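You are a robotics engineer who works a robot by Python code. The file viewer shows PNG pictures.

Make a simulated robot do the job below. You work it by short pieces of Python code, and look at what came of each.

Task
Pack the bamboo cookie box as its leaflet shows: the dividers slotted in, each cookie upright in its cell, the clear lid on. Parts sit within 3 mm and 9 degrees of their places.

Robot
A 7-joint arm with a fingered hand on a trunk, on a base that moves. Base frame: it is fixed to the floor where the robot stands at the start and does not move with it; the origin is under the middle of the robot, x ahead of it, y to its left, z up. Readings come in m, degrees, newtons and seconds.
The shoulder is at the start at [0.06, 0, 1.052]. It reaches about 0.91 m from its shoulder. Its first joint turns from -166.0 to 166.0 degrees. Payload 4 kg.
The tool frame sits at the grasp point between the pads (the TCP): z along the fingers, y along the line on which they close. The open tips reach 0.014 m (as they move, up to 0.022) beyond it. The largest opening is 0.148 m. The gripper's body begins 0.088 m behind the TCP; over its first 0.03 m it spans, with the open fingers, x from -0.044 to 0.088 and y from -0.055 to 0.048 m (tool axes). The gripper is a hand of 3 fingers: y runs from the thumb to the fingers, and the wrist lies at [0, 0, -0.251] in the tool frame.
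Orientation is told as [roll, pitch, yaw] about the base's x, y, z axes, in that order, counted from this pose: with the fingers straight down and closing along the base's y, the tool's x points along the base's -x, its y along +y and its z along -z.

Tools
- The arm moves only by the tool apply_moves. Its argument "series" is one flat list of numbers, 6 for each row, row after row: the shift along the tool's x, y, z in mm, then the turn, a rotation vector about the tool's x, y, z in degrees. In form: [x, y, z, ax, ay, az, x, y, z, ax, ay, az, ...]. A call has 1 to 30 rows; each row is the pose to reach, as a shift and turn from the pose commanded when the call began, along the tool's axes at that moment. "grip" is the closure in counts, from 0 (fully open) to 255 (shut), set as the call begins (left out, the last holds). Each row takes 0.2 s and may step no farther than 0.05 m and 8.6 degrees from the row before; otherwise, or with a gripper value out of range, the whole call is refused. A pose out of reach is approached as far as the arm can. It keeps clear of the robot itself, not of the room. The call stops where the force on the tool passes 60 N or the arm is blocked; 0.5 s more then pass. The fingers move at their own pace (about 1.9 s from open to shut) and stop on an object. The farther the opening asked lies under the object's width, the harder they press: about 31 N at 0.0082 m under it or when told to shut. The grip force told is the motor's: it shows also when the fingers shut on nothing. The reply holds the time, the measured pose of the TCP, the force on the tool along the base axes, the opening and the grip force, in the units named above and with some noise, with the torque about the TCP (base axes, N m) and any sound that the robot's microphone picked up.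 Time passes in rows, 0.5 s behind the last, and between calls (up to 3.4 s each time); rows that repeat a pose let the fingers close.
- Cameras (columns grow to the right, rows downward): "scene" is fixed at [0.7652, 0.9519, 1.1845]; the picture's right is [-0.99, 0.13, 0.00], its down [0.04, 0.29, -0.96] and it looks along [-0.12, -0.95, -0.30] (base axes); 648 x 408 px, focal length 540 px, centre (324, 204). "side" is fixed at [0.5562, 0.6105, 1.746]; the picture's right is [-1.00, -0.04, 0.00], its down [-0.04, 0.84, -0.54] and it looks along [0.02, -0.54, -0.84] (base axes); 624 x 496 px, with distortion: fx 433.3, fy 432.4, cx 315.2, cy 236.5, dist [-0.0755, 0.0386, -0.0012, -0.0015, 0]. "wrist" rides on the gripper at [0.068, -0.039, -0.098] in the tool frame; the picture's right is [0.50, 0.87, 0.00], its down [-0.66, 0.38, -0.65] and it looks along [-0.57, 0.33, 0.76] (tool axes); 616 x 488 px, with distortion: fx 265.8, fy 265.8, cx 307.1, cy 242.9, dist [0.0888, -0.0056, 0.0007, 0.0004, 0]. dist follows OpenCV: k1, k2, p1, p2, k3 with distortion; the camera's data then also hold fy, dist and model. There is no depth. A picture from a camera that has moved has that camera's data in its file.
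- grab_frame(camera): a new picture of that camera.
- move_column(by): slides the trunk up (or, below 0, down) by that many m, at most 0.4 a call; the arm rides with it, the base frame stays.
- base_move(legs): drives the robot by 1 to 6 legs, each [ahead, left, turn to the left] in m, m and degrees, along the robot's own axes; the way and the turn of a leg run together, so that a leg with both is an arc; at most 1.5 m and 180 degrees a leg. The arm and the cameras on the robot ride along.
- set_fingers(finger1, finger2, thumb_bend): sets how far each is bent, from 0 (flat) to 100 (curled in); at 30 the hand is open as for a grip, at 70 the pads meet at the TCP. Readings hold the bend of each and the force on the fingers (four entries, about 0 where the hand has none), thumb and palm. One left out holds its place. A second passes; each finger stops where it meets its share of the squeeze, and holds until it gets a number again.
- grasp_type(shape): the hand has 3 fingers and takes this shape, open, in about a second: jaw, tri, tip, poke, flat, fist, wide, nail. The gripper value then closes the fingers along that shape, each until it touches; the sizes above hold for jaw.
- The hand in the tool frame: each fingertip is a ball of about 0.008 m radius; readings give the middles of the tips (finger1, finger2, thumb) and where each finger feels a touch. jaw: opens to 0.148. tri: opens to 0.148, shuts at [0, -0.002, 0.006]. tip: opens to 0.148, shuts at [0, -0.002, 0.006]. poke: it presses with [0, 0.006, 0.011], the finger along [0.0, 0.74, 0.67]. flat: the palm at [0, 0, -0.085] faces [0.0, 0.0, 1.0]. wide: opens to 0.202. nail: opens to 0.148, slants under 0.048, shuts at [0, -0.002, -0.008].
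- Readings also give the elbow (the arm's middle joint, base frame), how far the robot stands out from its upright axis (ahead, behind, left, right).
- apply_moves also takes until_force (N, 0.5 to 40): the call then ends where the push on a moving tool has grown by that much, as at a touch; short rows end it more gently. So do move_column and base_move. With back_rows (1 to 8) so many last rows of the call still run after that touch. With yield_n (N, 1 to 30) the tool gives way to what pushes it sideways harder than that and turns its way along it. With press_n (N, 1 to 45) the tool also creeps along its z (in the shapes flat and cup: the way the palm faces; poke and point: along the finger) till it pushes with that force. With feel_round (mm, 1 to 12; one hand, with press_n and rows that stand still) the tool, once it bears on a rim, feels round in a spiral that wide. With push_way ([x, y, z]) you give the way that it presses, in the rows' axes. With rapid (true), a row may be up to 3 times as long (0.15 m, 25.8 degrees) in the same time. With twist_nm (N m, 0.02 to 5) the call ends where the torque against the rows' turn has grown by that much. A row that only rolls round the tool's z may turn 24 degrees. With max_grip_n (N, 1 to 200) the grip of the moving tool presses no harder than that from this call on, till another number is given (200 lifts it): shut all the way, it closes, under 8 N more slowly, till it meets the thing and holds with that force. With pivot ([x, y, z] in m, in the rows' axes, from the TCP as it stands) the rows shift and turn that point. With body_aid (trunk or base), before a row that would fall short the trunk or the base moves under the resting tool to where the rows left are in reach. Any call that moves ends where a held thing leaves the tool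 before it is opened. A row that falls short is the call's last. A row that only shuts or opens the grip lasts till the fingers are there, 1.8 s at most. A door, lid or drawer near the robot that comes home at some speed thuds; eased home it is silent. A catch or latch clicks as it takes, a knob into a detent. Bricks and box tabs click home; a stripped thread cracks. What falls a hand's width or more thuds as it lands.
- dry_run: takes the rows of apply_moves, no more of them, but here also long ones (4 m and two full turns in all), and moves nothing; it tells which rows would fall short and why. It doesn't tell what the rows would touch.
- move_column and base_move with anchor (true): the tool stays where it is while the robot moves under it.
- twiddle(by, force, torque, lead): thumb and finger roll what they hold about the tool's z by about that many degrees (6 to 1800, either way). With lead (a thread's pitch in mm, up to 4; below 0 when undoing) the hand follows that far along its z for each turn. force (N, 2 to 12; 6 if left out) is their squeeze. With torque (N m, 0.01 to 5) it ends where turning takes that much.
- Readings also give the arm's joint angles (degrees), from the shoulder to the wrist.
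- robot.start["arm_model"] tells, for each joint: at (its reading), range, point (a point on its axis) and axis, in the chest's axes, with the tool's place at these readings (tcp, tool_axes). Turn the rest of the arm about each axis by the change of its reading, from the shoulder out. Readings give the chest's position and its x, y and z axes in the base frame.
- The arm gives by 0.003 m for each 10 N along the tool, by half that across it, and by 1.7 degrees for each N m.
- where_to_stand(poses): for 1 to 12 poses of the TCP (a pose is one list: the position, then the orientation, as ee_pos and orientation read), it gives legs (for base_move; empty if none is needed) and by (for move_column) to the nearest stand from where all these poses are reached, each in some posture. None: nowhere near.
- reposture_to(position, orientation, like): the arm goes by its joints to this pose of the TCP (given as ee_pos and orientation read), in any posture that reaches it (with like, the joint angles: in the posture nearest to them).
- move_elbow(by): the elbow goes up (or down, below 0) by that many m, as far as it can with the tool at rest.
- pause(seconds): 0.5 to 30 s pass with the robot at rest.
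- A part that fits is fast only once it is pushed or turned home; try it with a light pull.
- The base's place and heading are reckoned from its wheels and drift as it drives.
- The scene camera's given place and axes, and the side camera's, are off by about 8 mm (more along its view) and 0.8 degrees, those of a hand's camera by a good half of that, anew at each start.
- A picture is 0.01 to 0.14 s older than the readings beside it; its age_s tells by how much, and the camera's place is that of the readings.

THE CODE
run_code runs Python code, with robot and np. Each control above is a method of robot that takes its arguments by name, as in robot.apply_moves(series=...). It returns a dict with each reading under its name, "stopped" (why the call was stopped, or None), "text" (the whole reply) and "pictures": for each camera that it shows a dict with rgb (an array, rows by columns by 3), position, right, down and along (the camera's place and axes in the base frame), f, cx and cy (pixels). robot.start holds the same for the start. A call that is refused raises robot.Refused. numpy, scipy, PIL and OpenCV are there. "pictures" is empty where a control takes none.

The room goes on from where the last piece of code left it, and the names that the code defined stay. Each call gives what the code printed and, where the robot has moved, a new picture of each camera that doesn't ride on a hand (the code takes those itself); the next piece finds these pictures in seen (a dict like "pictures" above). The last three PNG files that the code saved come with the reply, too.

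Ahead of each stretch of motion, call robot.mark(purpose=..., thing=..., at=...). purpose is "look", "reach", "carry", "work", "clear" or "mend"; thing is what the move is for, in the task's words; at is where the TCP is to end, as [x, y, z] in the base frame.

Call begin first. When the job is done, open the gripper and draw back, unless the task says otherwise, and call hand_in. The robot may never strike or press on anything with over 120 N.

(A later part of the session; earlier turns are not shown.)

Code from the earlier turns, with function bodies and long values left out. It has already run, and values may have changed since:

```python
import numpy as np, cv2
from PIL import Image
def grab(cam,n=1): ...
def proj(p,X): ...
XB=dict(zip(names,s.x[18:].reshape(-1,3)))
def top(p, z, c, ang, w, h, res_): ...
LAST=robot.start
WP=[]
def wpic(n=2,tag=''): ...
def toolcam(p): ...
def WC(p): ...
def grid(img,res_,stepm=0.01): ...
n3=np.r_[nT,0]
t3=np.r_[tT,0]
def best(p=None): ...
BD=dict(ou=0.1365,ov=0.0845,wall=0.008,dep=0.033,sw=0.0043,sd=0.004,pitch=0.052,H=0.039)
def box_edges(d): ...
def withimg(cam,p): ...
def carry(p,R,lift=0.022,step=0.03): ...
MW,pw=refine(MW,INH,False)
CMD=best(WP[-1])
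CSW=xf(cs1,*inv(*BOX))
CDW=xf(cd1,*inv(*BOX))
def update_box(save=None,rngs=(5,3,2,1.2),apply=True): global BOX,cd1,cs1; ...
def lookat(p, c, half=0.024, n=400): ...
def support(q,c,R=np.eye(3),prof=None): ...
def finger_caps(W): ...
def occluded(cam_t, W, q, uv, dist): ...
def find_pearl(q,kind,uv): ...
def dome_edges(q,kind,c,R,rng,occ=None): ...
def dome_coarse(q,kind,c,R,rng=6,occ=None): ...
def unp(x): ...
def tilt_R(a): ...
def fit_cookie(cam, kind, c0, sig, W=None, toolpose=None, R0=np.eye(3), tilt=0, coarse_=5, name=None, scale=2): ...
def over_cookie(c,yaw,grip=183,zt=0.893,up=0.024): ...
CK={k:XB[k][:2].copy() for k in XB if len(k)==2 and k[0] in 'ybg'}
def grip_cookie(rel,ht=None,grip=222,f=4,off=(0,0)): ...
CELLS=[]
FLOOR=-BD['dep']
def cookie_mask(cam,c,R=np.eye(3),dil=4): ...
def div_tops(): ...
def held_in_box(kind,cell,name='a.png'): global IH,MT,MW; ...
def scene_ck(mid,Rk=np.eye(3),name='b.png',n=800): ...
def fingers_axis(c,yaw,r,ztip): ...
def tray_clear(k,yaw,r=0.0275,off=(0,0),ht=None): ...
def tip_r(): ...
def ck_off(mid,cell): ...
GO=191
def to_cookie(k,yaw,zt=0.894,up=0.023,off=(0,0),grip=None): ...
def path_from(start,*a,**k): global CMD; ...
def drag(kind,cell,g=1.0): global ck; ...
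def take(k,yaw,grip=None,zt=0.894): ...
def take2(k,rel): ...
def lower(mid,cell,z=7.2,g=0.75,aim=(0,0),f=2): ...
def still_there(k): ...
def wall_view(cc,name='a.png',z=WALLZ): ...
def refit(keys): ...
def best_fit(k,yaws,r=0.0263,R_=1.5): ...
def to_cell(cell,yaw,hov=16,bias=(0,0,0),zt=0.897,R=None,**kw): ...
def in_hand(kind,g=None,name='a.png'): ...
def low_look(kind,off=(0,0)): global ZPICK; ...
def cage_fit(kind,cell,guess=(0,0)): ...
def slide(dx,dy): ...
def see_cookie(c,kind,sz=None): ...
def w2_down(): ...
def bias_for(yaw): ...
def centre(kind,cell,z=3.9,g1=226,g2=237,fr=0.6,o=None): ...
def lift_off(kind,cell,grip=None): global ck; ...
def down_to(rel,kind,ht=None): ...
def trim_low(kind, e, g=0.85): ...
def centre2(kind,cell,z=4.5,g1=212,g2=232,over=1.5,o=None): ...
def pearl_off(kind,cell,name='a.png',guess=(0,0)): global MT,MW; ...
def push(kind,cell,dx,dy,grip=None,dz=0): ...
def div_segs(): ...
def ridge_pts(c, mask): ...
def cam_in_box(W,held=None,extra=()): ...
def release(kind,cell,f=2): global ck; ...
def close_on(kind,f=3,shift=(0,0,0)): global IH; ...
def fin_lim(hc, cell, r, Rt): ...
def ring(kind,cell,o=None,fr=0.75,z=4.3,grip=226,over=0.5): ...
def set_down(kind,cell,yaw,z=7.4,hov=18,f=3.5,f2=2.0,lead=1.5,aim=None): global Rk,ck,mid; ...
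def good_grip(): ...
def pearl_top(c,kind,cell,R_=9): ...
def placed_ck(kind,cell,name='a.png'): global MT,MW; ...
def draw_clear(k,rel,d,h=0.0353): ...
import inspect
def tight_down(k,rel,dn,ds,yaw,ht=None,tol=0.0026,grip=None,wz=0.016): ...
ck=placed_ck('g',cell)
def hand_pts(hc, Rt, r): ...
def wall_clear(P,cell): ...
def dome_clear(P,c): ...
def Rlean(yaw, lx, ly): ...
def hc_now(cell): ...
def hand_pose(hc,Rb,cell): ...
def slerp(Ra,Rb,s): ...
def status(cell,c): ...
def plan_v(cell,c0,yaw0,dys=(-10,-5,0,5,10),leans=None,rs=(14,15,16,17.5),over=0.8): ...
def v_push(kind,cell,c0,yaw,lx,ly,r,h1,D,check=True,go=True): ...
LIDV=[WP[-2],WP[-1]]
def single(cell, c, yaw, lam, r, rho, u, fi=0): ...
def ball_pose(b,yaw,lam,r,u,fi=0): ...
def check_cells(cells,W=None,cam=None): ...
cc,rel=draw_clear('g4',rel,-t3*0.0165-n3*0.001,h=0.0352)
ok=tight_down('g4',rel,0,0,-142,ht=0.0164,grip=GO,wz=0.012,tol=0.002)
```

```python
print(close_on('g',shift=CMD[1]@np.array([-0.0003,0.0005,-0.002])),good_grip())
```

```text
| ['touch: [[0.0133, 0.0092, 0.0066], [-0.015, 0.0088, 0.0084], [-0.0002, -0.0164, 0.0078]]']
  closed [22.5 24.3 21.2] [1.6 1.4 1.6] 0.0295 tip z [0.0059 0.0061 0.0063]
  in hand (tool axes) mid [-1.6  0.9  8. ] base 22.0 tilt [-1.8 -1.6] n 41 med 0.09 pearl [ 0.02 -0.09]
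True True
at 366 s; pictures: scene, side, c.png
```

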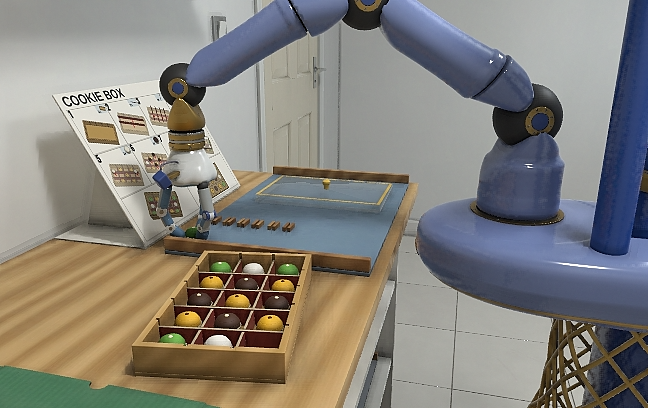

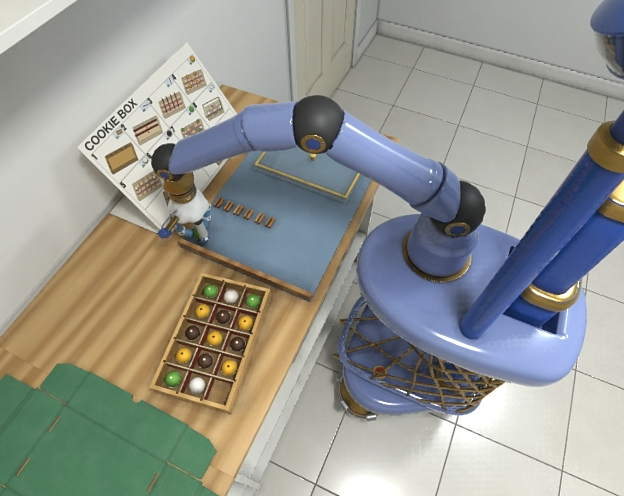

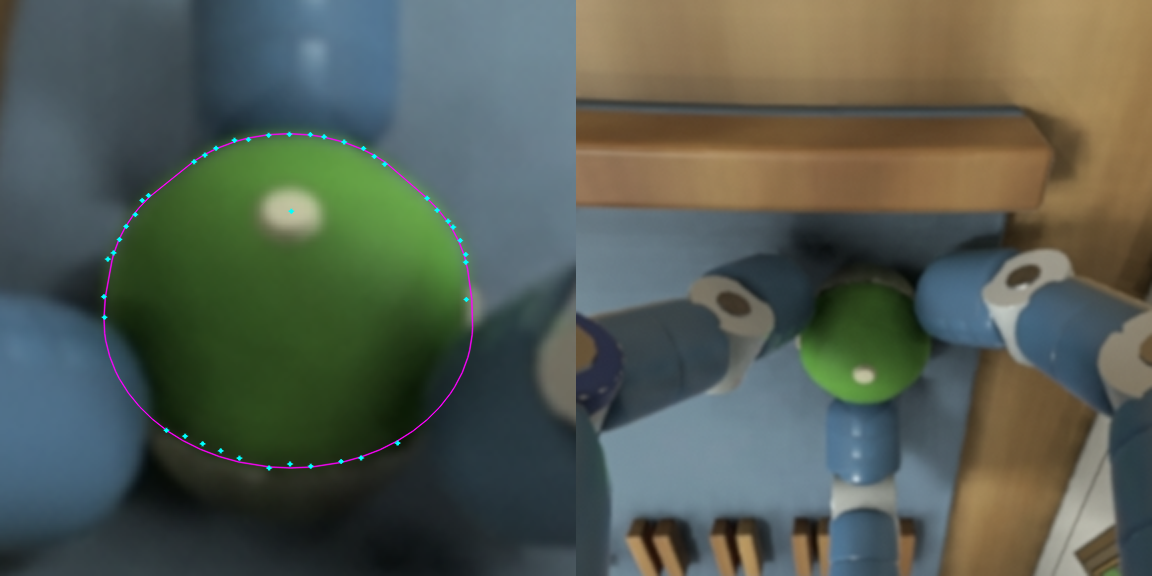

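```python
cell=np.array([-52,104]); aim=-np.sign(cell)*1.6
print(wall_clear(hand_pts(np.r_[aim,13.0],Rlean(-147,0,0),27),cell))
print(set_down('g',cell,-147,z=13.2,aim=aim,f2=2.5)); print(ck)
```

```text
[8.80185161 8.80265898 1.01687293]
  | ['touch: [[0.0132, 0.0093, 0.0074], [-0.0148, 0.0078, 0.0078], [0.0002, -0.0157, 0.0083]]']
  in hand (tool axes) mid [-1.6  0.7  8.3] base 22.3 tilt [-1.6 -2.1] n 43 med 0.11 pearl [-0.02 -0.06]
  tool in box [-50.5 103.9  19.5] minus cmd [ 1.8  0.7 -3.7] | cookie off [ 0.9 -1.7] base z -2.8 tilt [-1.  -2.4] box n 690 med 0.27 div n 48 med 0.65
  | ['touch: [[0.0131, 0.0079, 0.0079], [-0.015, 0.0077, 0.009], [-0.0014, -0.0162, 0.0086]]']
   [22.1 22.7 22.3] [1.8, 1.6, 0.1, 0.0, 1.7, 0.1] None
  in hand (tool axes) mid [-1.7  0.4  8.8] base 22.7 tilt [-4.8 -0.6] n 43 med 0.13 pearl [-0.05 -0.06]
  tool in box [-50.5 104.8  12.1] minus cmd [ 1.2  1.1 -2.8] | cookie off [ 0.6 -0.7] base z -10.6 tilt [-4.6 -1.6] box n 626 med 0.26 div n 50 med 0.70
  off [ 0.5 -1.2] aim [ 1.6 -1.6]
  | ['mean force: [0.16, -0.36, 0.16]', 'touch: [-, -, [-0.0049, -0.0317, 0.011]]']
  open [27.1 26.1 26.8] [0.0, 0.1, 0.0, 0.0, 1.1, 0.1]
  placed off [ 6.2 -2.1] n 41 med 0.23 pearl [-0.02 -0.18] | tool [-49.9 103.7  11.8] box n 595 med 0.30 div n 59 med 0.70
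True
[-0.04584406  0.10192524 -0.03369378]
at 372 s; pictures: scene, side, b.png, a.png
```

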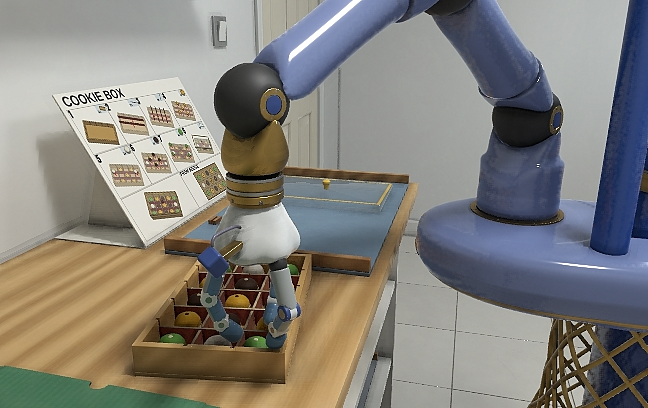

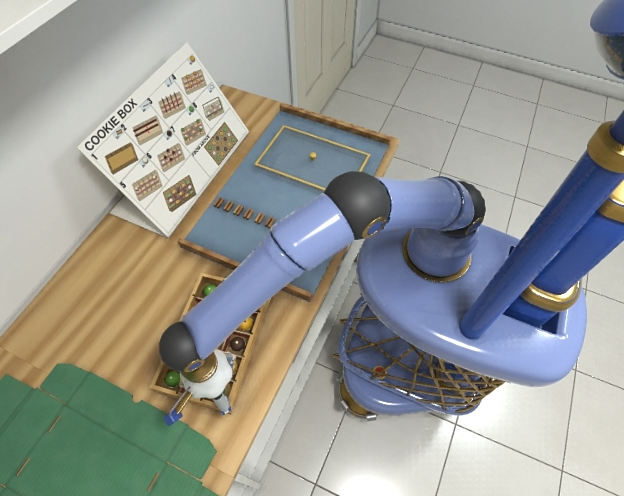

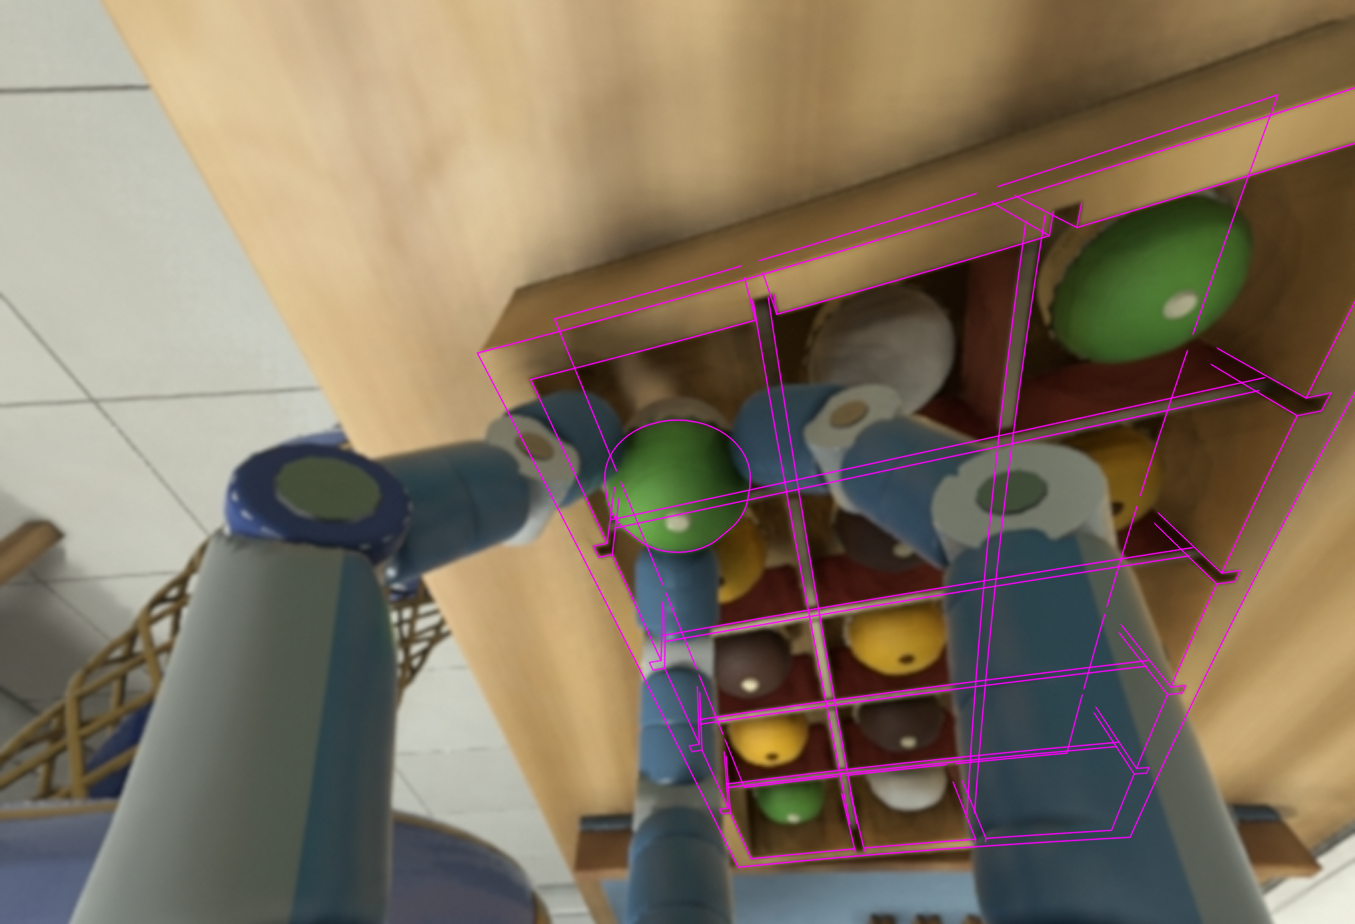

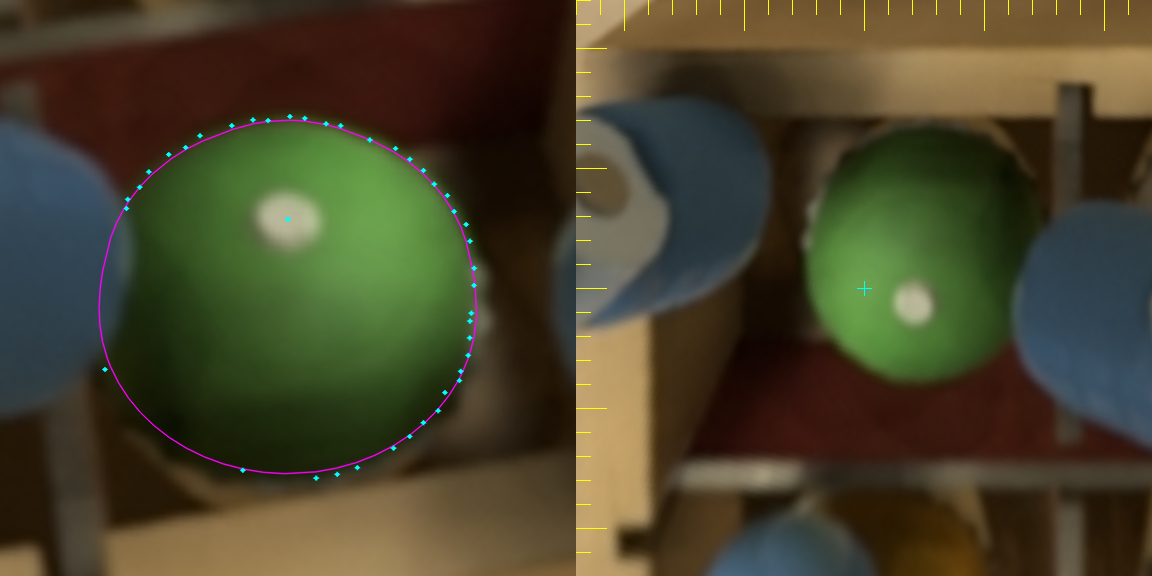

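```python
c0=ck[:2]*1000-cell; print(LAST["joints allow a turn about the tool's z of"])
res=plan_v(cell,c0,-147,dys=(-12,-6,0,6,12),leans=[(0,0),(3,0),(0,-3),(3,-3),(6,-3),(3,-6),(6,-6)],rs=(13,14,15,16,17))
for o in res[:10]: print(o)
```

```text
[110.0, -300.0]
(np.float64(0.407), np.float64(0.57), -153, 3, -6, 17, array([ 6.7, -3.7,  4. ]), [[0.0, 39.5, -174.2], [0.0, 46.8, 70.7], [1.6, 25.9, -48.9]], array([-0.7,  0.4, -0.1]))
(np.float64(0.406), np.float64(0.53), -147, 3, -6, 17, array([ 6.6, -3.9,  3.9]), [[0.0, 38.1, -168.7], [0.0, 48.6, 76.4], [1.5, 26.2, -42.1]], array([-0.4, -0.2, -0.3]))
(np.float64(0.383), np.float64(0.39), -147, 3, -6, 16, array([ 6.5, -4.1,  4.6]), [[0.0, 29.4, -169.5], [0.0, 41.2, 76.4], [1.6, 22.7, -41.2]], array([0.6, 0.9, 0.5]))
(np.float64(0.379), np.float64(0.42), -153, 3, -6, 16, array([ 6.6, -3.9,  4.7]), [[0.0, 31.0, -174.9], [0.0, 39.1, 70.9], [1.7, 22.4, -48.3]], array([0.3, 1.4, 0.9]))
(np.float64(0.369), np.float64(0.61), -159, 3, -6, 17, array([ 6.7, -3.6,  4. ]), [[0.0, 40.9, -179.6], [0.0, 44.7, 65.0], [1.7, 25.9, -55.8]], array([-0.8,  1.1, -1.3]))
(np.float64(0.354), np.float64(0.53), -147, 3, -3, 17, array([ 6.9, -2.9,  3.8]), [[0.0, 42.1, -166.7], [0.0, 42.2, 77.1], [0.9, 29.8, -44.8]], array([-0.9,  0.8, -0.8]))
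(np.float64(0.336), np.float64(0.39), -147, 3, -3, 16, array([ 6.9, -2.9,  4.5]), [[0.0, 33.7, -166.8], [0.0, 33.8, 77.2], [1.1, 22.8, -44.8]], array([0.1, 1.9, 0.1]))
(np.float64(0.334), np.float64(0.46), -159, 3, -6, 16, array([ 6.7, -3.6,  4.7]), [[0.0, 32.5, 180.0], [0.0, 36.8, 65.1], [1.8, 22.6, -55.5]], array([ 0.1,  2.1, -0.3]))
(np.float64(0.329), np.float64(0.47), -147, 6, -6, 17, array([ 6.9, -2.9,  4.6]), [[-0.0, 39.7, -165.2], [-0.0, 39.9, 75.6], [2.9, 25.9, -44.8]], array([-0.6,  1.1,  1. ]))
(np.float64(0.325), np.float64(0.45), -141, 6, -6, 17, array([ 6.8, -3.2,  4.5]), [[0.0, 38.0, -160.2], [0.0, 42.7, 81.3], [2.8, 25.6, -37.5]], array([-0.2,  0.5, -0.4]))
at 372 s; pictures: none, as the robot has not moved
```

```python
o=v_push('g',cell,c0,-150,4,-6,16.0,[6.7,-3.9,4.8],[-7.0,2.6,-0.3]); print(tip_r())
```

```text
[ 2.5 -2.1 12.1] walls [7.7 7.6 4.1] dome [ 7.7  9.9 11.7]
   [ 5.  -3.2 10.1] walls [6.  6.5 6.5] dome [4.3 5.  6.8]
   [ 6.7 -3.9  6.9] walls [2.4 3.2 5.3] dome [1.8 1.9 3.9]
   [ 6.7 -3.9  4.8] walls [0.3 1.4 4. ] dome [-0.1  0.2  2. ]
   [ 4.6 -3.1  4.7] walls [1.1 1.7 3.3] dome [-1.   0.1  2.7]
   [ 1.7 -2.   4.6] walls [2.5 2.2 2.4] dome [-2.1  0.3  4.3]
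   [-0.3 -1.3  4.5] walls [3.5 2.4 1.8] dome [-2.7  0.7  5.6]
  pearl [-1.6  0.3] tool [-50.5 104.5   5.1] box n 642 med 0.31 div n 67 med 0.80
  hc [ 0.5 -0.7  5.1] walls [3.8 3.1 2.2] dome [[0.8, 35.9, -170.1], [-0.2, 32.5, 78.1], [1.3, 23.9, -52.3]] forces [0.0, 0.2, 0.0, 0.1, 0.0, 0.1]
[15.5 16.2 14.6]
at 373 s; pictures: scene, side, c.png
```

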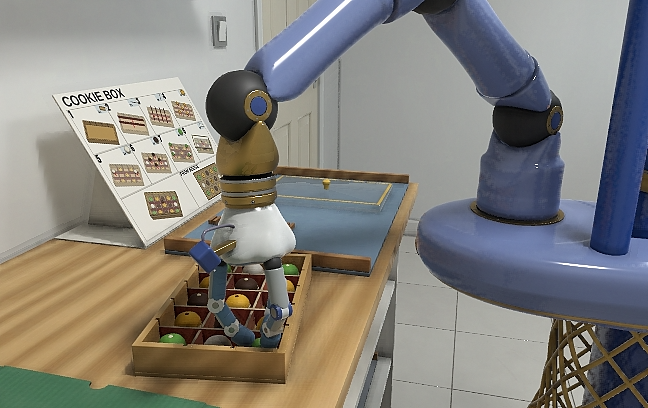

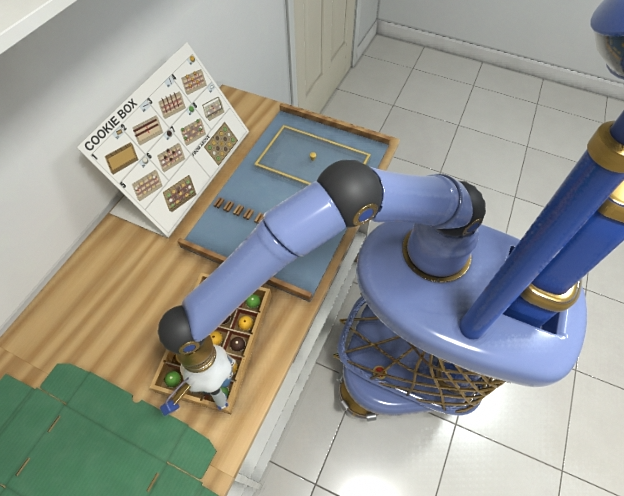

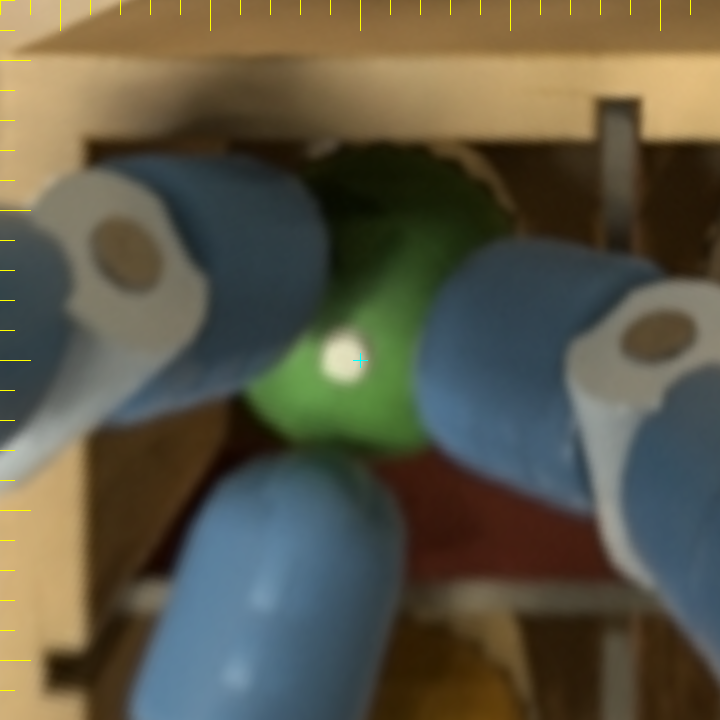

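```python
lift_off('g',cell,214); CELLS.append(('g',-52,104)); CK.pop('g4'); update_box()
img=check_cells([('g',52,104),('y',-52,52),('b',0,52),('y',0,0),('b',-52,0),('w',0,104)]); Image.fromarray(img).save('b.png')
q=top(MW,FLOOR+0.0144,np.array([0,104])/1000,0,0.072,0.072,0.0001); q=grid(q,0.0001,0.003); q=np.ascontiguousarray(q)
for r_ in(159,182): cv2.circle(q,(360,360),r_,(255,0,255),1)
Image.fromarray(q).save('c.png')
```

```text
placed off [-1.5  0.2] n 31 med 0.26 pearl [-0.1 -0.1] | tool [-50.2 105.3  29.6] box n 741 med 0.23 div n 51 med 0.40
  box moved [-0.01 -0.02] 0.0 med 0.11 597
   g 52 104 [0.5 0.7] n 60 med 0.17 pearl [-0.03 -0.02]
   y -52 52 [-0.5 -0.4] n 40 med 0.28 pearl [ 0.07 -0.11]
   b 0 52 [-6.4  2. ] n 1 med 0.91 pearl [-0.01 -0.01]
   y 0 0 [ 0.4 -0.3] n 32 med 0.32 pearl [-0.06 -0.22]
   b -52 0 [-0.2 -1.4] n 33 med 0.24 pearl [-0.18  0.06]
   w 0 104 [-1.1  0.8] n 37 med 0.26
at 375 s; pictures: scene, side, a.png, b.png, c.png
```

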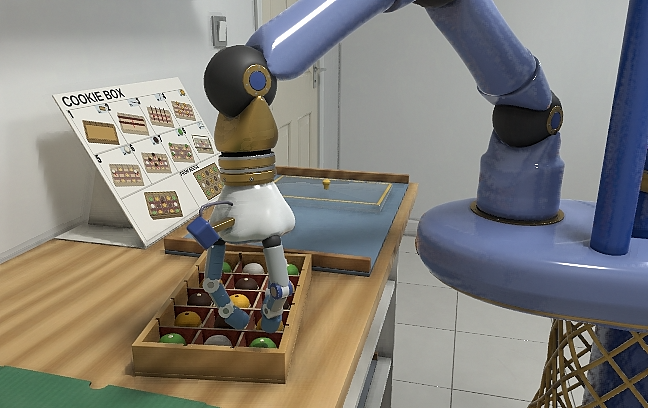

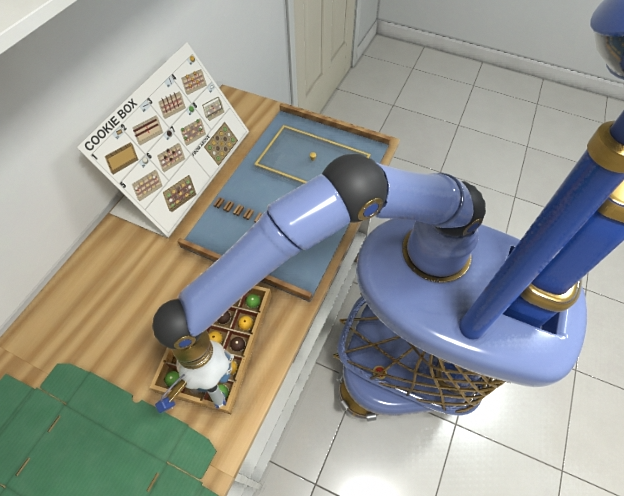

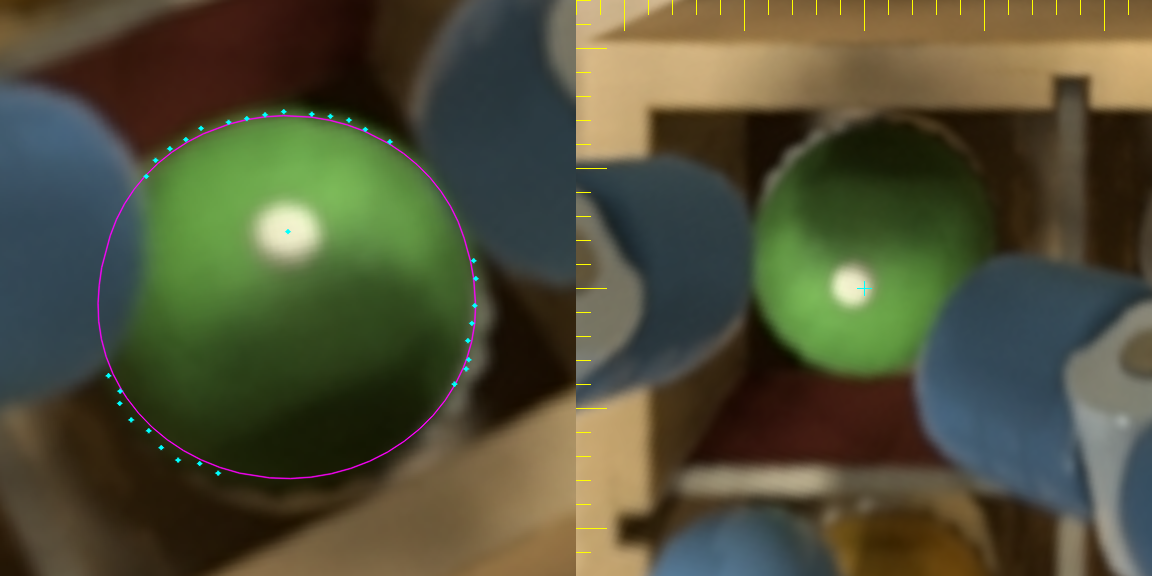

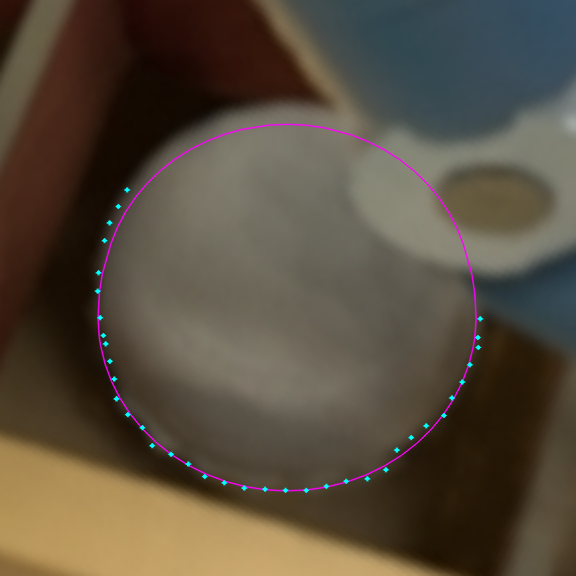

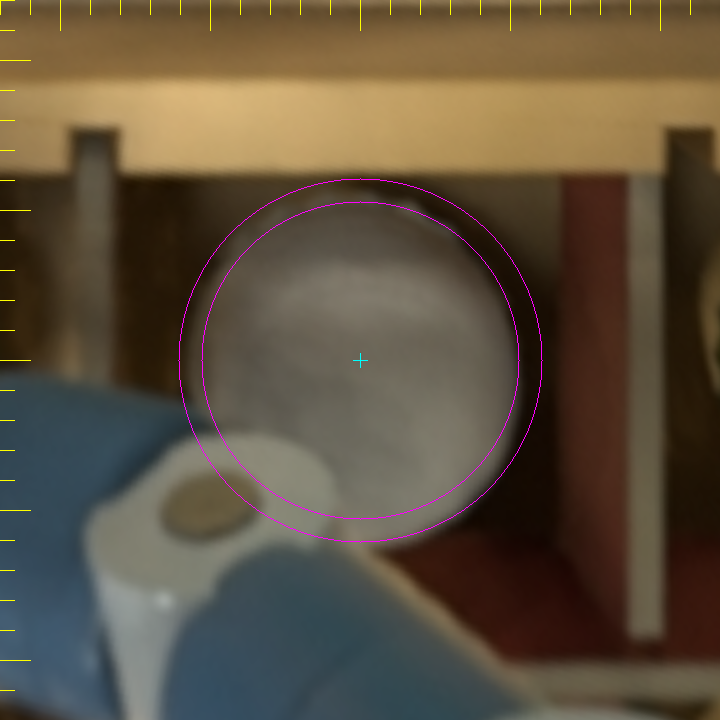

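```python
S=withimg(CDW,grab('side',6)); Sc=withimg(CSW,grab('scene',6))
print({k:np.round(v,4) for k,v in XB.items() if 'lid' in k or 'knob' in k})
kn=np.array([0.596,-0.222])
a=grid(top(S,0.846,kn,-22,0.36,0.26,0.0003),0.0003,0.01); Image.fromarray(a).save('a.png')
def wcam(W):
    t,R=toolcam(W); b=best(W)[0]; cam=dict(WC(W)); cam['position']=cam['position']+(b-t); return cam
cam=wcam(LIDV[0]); a=grid(top(cam,0.846,kn,-22,0.36,0.26,0.0003),0.0003,0.01); Image.fromarray(a).save('b.png')
u=proj(cam,np.r_[kn,0.857]); print(u); x,y=np.ravel(u).astype(int)
c1=cv2.resize(np.pad(cam['rgb'],((0,60),(0,0),(0,0)))[y-35:y+35,x-35:x+35],None,fx=8,fy=8,interpolation=cv2.INTER_CUBIC)
u=proj(Sc,np.r_[kn,0.857]); x,y=np.ravel(u).astype(int); c2=cv2.resize(Sc['rgb'][y-14:y+14,x-14:x+14],None,fx=20,fy=20,interpolation=cv2.INTER_CUBIC); print(u)
Image.fromarray(np.hstack([c1,c2]).astype(np.uint8)).save('c.png'); print(len(WP))
```

```text
{'lid1': array([ 0.4989, -0.0999,  0.846 ]), 'lid2': array([ 0.7539, -0.2051,  0.8459]), 'lid3': array([ 0.4332, -0.26  ,  0.8459]), 'knob': array([ 0.5938, -0.2289,  0.8683]), 'lid4': array([ 0.6882, -0.3646,  0.8458])}
[[219.74828338 450.85495915]]
[[325.4228078  183.89057453]]
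200
at 375 s; pictures: a.png, b.png, c.png
```

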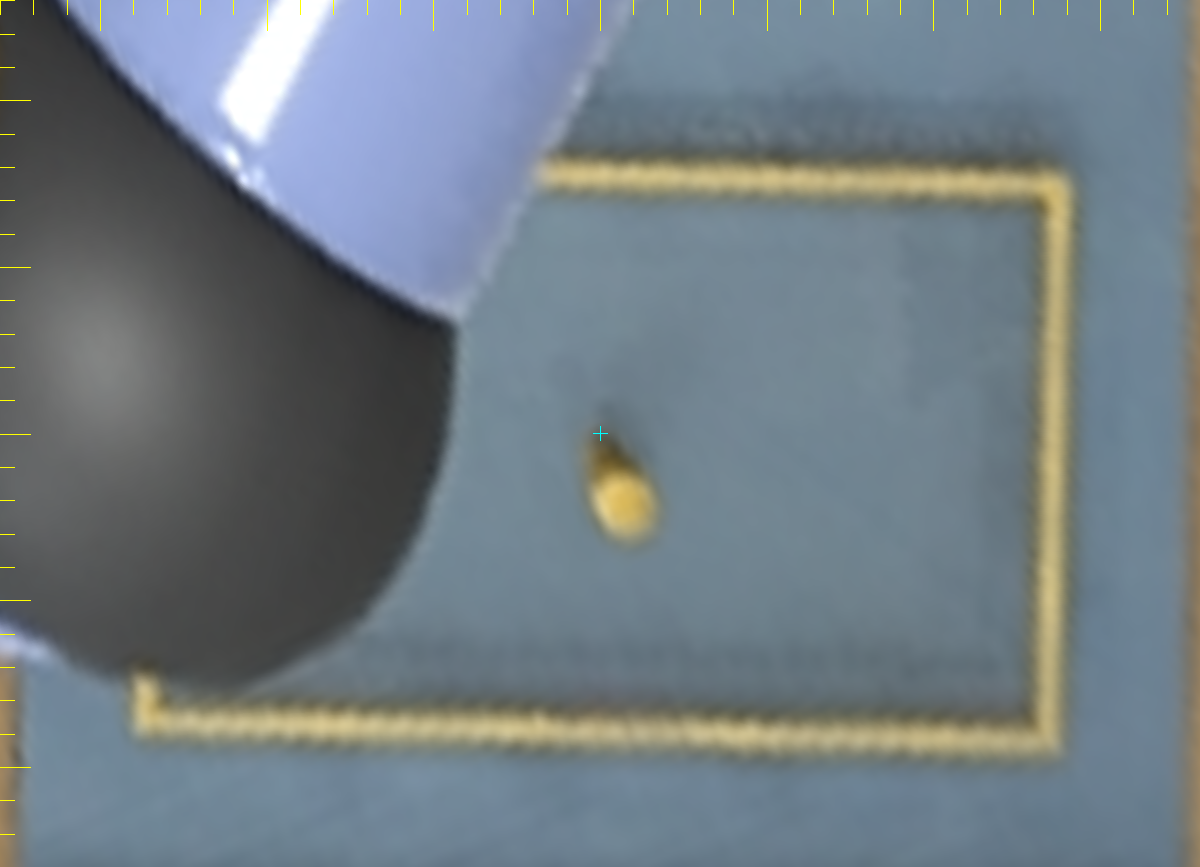

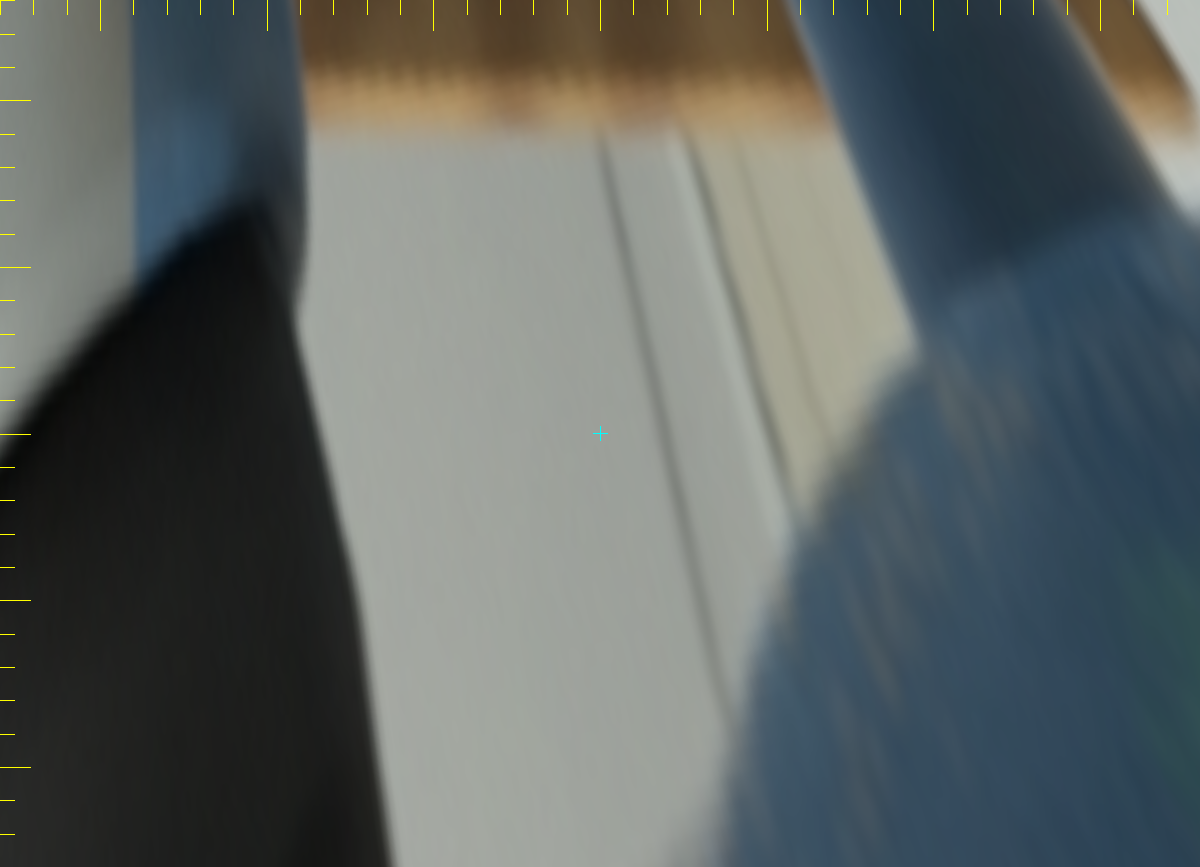

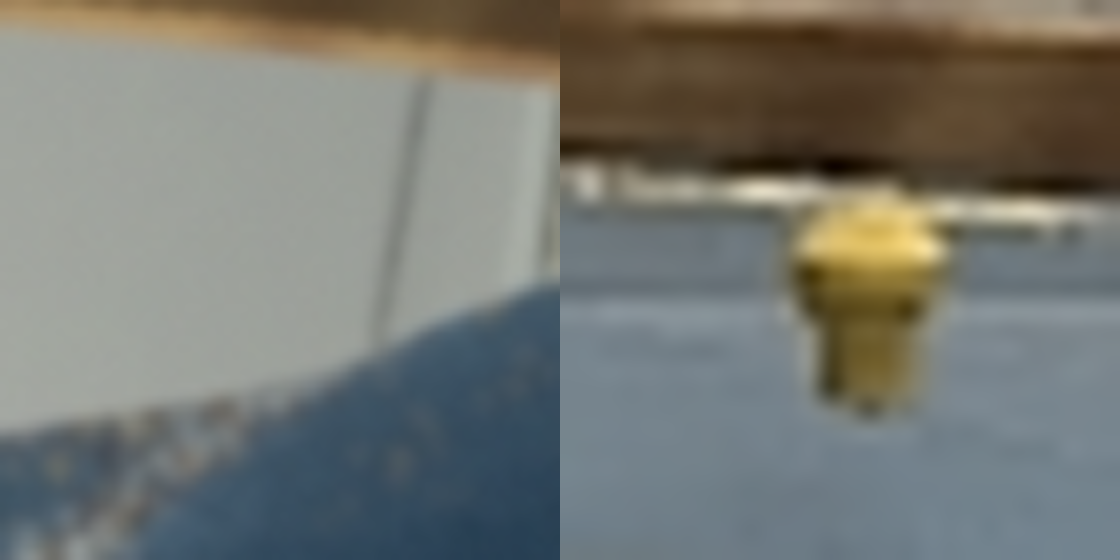

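```python
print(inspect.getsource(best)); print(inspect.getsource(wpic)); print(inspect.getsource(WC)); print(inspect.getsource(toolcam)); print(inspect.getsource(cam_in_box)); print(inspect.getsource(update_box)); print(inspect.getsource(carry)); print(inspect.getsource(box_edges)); print(BD)
for W in LIDV: print(type(W), W.keys() if hasattr(W,'keys') else len(W))
Image.fromarray(np.hstack([WC(W)['rgb'] for W in LIDV]).astype(np.uint8)).save('a.png')
```

```text
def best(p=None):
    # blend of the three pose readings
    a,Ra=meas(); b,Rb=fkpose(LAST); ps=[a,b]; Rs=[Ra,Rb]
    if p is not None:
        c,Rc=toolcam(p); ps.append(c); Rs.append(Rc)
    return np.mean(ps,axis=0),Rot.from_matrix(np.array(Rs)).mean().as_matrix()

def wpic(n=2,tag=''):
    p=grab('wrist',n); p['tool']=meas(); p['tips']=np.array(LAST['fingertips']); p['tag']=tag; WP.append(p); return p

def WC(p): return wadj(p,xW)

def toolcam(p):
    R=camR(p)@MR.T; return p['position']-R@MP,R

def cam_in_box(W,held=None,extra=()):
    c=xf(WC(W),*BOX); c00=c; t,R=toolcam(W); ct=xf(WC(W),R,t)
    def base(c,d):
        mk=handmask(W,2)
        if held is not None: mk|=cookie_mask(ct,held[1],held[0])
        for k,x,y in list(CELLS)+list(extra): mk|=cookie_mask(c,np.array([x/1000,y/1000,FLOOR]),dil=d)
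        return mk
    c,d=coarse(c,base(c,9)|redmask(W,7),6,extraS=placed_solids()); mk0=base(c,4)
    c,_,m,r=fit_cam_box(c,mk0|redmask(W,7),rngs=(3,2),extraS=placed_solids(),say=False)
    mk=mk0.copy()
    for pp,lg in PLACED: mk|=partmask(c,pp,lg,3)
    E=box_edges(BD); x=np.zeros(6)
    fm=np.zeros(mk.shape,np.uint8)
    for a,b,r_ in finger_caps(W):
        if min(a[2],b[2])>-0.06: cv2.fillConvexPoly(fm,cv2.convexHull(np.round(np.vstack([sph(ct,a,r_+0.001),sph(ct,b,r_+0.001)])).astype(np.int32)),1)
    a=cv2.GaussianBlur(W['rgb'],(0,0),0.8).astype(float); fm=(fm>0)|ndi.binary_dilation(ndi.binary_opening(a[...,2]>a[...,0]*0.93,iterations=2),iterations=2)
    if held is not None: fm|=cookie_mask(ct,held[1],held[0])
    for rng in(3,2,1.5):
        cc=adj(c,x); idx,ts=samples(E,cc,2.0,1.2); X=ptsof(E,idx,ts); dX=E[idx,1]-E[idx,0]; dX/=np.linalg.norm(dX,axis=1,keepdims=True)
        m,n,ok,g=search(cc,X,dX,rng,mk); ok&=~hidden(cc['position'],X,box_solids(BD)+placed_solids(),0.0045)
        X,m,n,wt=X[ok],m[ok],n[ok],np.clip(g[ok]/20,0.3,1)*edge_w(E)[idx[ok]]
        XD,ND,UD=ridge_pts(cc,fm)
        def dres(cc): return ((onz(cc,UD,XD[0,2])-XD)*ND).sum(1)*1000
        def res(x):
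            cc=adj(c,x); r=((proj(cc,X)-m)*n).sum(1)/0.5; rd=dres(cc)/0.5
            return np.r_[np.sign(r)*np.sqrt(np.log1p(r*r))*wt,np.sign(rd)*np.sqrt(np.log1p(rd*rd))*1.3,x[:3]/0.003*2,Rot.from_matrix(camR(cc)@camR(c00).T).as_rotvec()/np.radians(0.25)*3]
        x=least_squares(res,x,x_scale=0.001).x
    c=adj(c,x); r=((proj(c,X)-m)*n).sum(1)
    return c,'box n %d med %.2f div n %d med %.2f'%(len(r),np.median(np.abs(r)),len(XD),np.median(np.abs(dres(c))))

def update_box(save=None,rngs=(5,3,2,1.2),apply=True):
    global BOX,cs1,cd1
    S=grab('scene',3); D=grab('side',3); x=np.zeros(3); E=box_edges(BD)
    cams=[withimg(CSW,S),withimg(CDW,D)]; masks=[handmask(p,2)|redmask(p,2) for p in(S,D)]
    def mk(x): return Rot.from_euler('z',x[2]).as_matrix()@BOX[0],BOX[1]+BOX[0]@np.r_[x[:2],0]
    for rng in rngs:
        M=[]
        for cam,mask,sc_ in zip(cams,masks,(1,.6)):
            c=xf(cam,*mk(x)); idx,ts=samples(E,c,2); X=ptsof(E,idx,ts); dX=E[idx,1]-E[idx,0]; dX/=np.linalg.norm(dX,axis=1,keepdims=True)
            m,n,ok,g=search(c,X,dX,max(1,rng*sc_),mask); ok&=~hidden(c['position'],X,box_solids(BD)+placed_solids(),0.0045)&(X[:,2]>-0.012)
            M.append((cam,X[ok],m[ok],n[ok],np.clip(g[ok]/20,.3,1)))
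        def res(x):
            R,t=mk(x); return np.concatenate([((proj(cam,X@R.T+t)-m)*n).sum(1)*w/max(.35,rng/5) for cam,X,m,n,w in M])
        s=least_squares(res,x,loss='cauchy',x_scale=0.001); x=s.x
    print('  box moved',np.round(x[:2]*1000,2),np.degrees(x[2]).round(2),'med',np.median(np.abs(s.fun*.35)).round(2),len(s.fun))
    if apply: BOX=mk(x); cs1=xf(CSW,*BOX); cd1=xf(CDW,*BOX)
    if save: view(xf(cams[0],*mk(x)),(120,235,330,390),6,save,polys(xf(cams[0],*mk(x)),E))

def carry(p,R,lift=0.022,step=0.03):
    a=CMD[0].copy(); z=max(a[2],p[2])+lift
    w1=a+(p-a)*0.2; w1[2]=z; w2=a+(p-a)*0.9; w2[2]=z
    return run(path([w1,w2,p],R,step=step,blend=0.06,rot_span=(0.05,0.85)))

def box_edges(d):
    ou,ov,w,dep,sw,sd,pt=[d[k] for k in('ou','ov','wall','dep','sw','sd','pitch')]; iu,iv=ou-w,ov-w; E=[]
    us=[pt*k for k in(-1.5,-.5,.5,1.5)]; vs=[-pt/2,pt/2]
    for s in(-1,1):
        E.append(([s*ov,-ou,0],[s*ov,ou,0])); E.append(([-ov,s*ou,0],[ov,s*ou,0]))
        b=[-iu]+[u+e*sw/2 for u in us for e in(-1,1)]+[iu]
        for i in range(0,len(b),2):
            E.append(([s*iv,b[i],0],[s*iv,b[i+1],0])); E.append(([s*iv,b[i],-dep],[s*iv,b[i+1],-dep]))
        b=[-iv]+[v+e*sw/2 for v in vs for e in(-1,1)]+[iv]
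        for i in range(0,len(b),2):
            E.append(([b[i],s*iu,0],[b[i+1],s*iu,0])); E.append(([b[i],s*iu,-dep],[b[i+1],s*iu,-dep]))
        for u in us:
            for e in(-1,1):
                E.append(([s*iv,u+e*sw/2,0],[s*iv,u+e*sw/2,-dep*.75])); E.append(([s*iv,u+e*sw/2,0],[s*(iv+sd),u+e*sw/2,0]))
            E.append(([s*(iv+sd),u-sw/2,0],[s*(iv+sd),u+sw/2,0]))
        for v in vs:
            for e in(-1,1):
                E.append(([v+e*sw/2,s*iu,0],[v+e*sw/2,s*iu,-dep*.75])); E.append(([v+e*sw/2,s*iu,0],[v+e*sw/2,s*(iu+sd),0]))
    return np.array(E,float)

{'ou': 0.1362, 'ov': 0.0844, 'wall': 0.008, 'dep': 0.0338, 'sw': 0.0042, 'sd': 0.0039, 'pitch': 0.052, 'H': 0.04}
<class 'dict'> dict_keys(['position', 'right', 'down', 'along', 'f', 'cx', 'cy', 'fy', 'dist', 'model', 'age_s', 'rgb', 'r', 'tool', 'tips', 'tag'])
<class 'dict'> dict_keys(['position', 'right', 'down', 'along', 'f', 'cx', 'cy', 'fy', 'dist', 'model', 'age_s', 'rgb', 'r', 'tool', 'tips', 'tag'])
at 375 s; pictures: a.png
```

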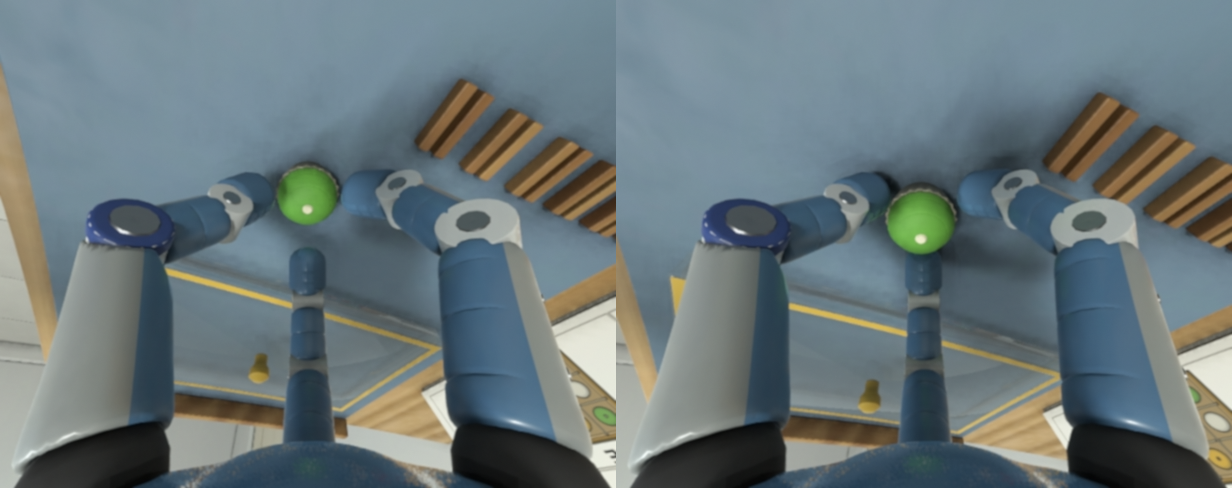

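```python
K0=np.array([0.5945,-0.2275,0.860]); L=[]
for i,W in enumerate(WP):
    c=WC(W); v=K0-c['position']; d=np.linalg.norm(v)
    if v@c['along']<0.4*d: continue
    u=np.ravel(proj(c,K0))
    if 15<u[0]<600 and 15<u[1]<473 and d<0.32:
        x,y=u.astype(int); p=c['rgb'][y-12:y+12,x-12:x+12].astype(float); gold=((p[...,0]-p[...,2])>60).mean()
        if gold>0.15: L.append((d,i,W['tag'],np.round(u),round(gold,2)))
L.sort(key=lambda o:o[0]); print(L[:16]); ims=[]
for d,i,*_ in L[:8]:
    c=lookat(WC(WP[i]),K0) if False else WC(WP[i]); u=np.ravel(proj(c,K0)); x,y=u.astype(int)
    ims.append(cv2.resize(np.pad(c['rgb'],((40,40),(40,40),(0,0)))[y:y+80,x:x+80].astype(np.uint8),None,fx=5,fy=5,interpolation=cv2.INTER_CUBIC))
while len(ims)<8: ims.append(ims[0]*0)
Image.fromarray(np.vstack([np.hstack(ims[:4]),np.hstack(ims[4:8])])).save('a.png')
```

```text
[(np.float64(0.21660562403295638), 115, 'ck', array([547., 280.]), np.float64(0.54)), (np.float64(0.2620142811851907), 183, 'low', array([253., 402.]), np.float64(0.38)), (np.float64(0.26201690409881995), 184, 'inh', array([257., 398.]), np.float64(0.37)), (np.float64(0.2700661311822707), 182, 'ck', array([259., 372.]), np.float64(0.34))]
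at 375 s; pictures: a.png
```

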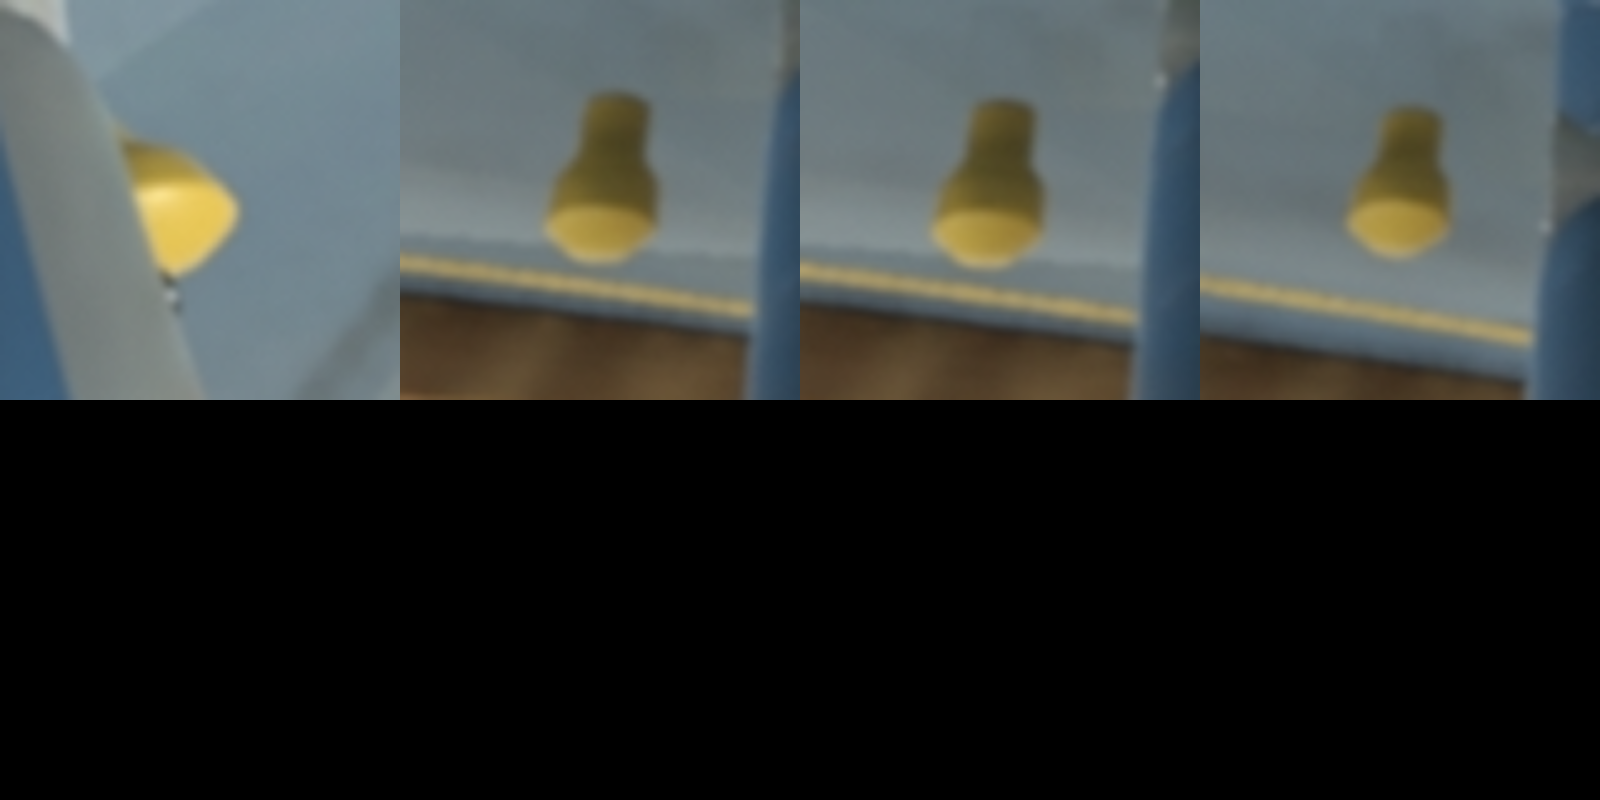

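```python
ims=[]
for c in (WC(WP[183]),WC(WP[182]),Sc):
    v=lookat(c,K0,0.025,500); print(v['el'],v['d']); ims.append(grid(v['rgb'].astype(np.uint8),0.0001,0.005))
Image.fromarray(np.hstack(ims)).save('a.png')
a=grid(top(WC(WP[182]),0.846,K0[:2],-22,0.36,0.26,0.0003),0.0003,0.01); Image.fromarray(a).save('b.png')
```

```text
18.682240751339847 0.2620142811851907
23.414452467794252 0.2700661311822707
15.172068606234797 1.2320401588704168
at 375 s; pictures: a.png, b.png
```

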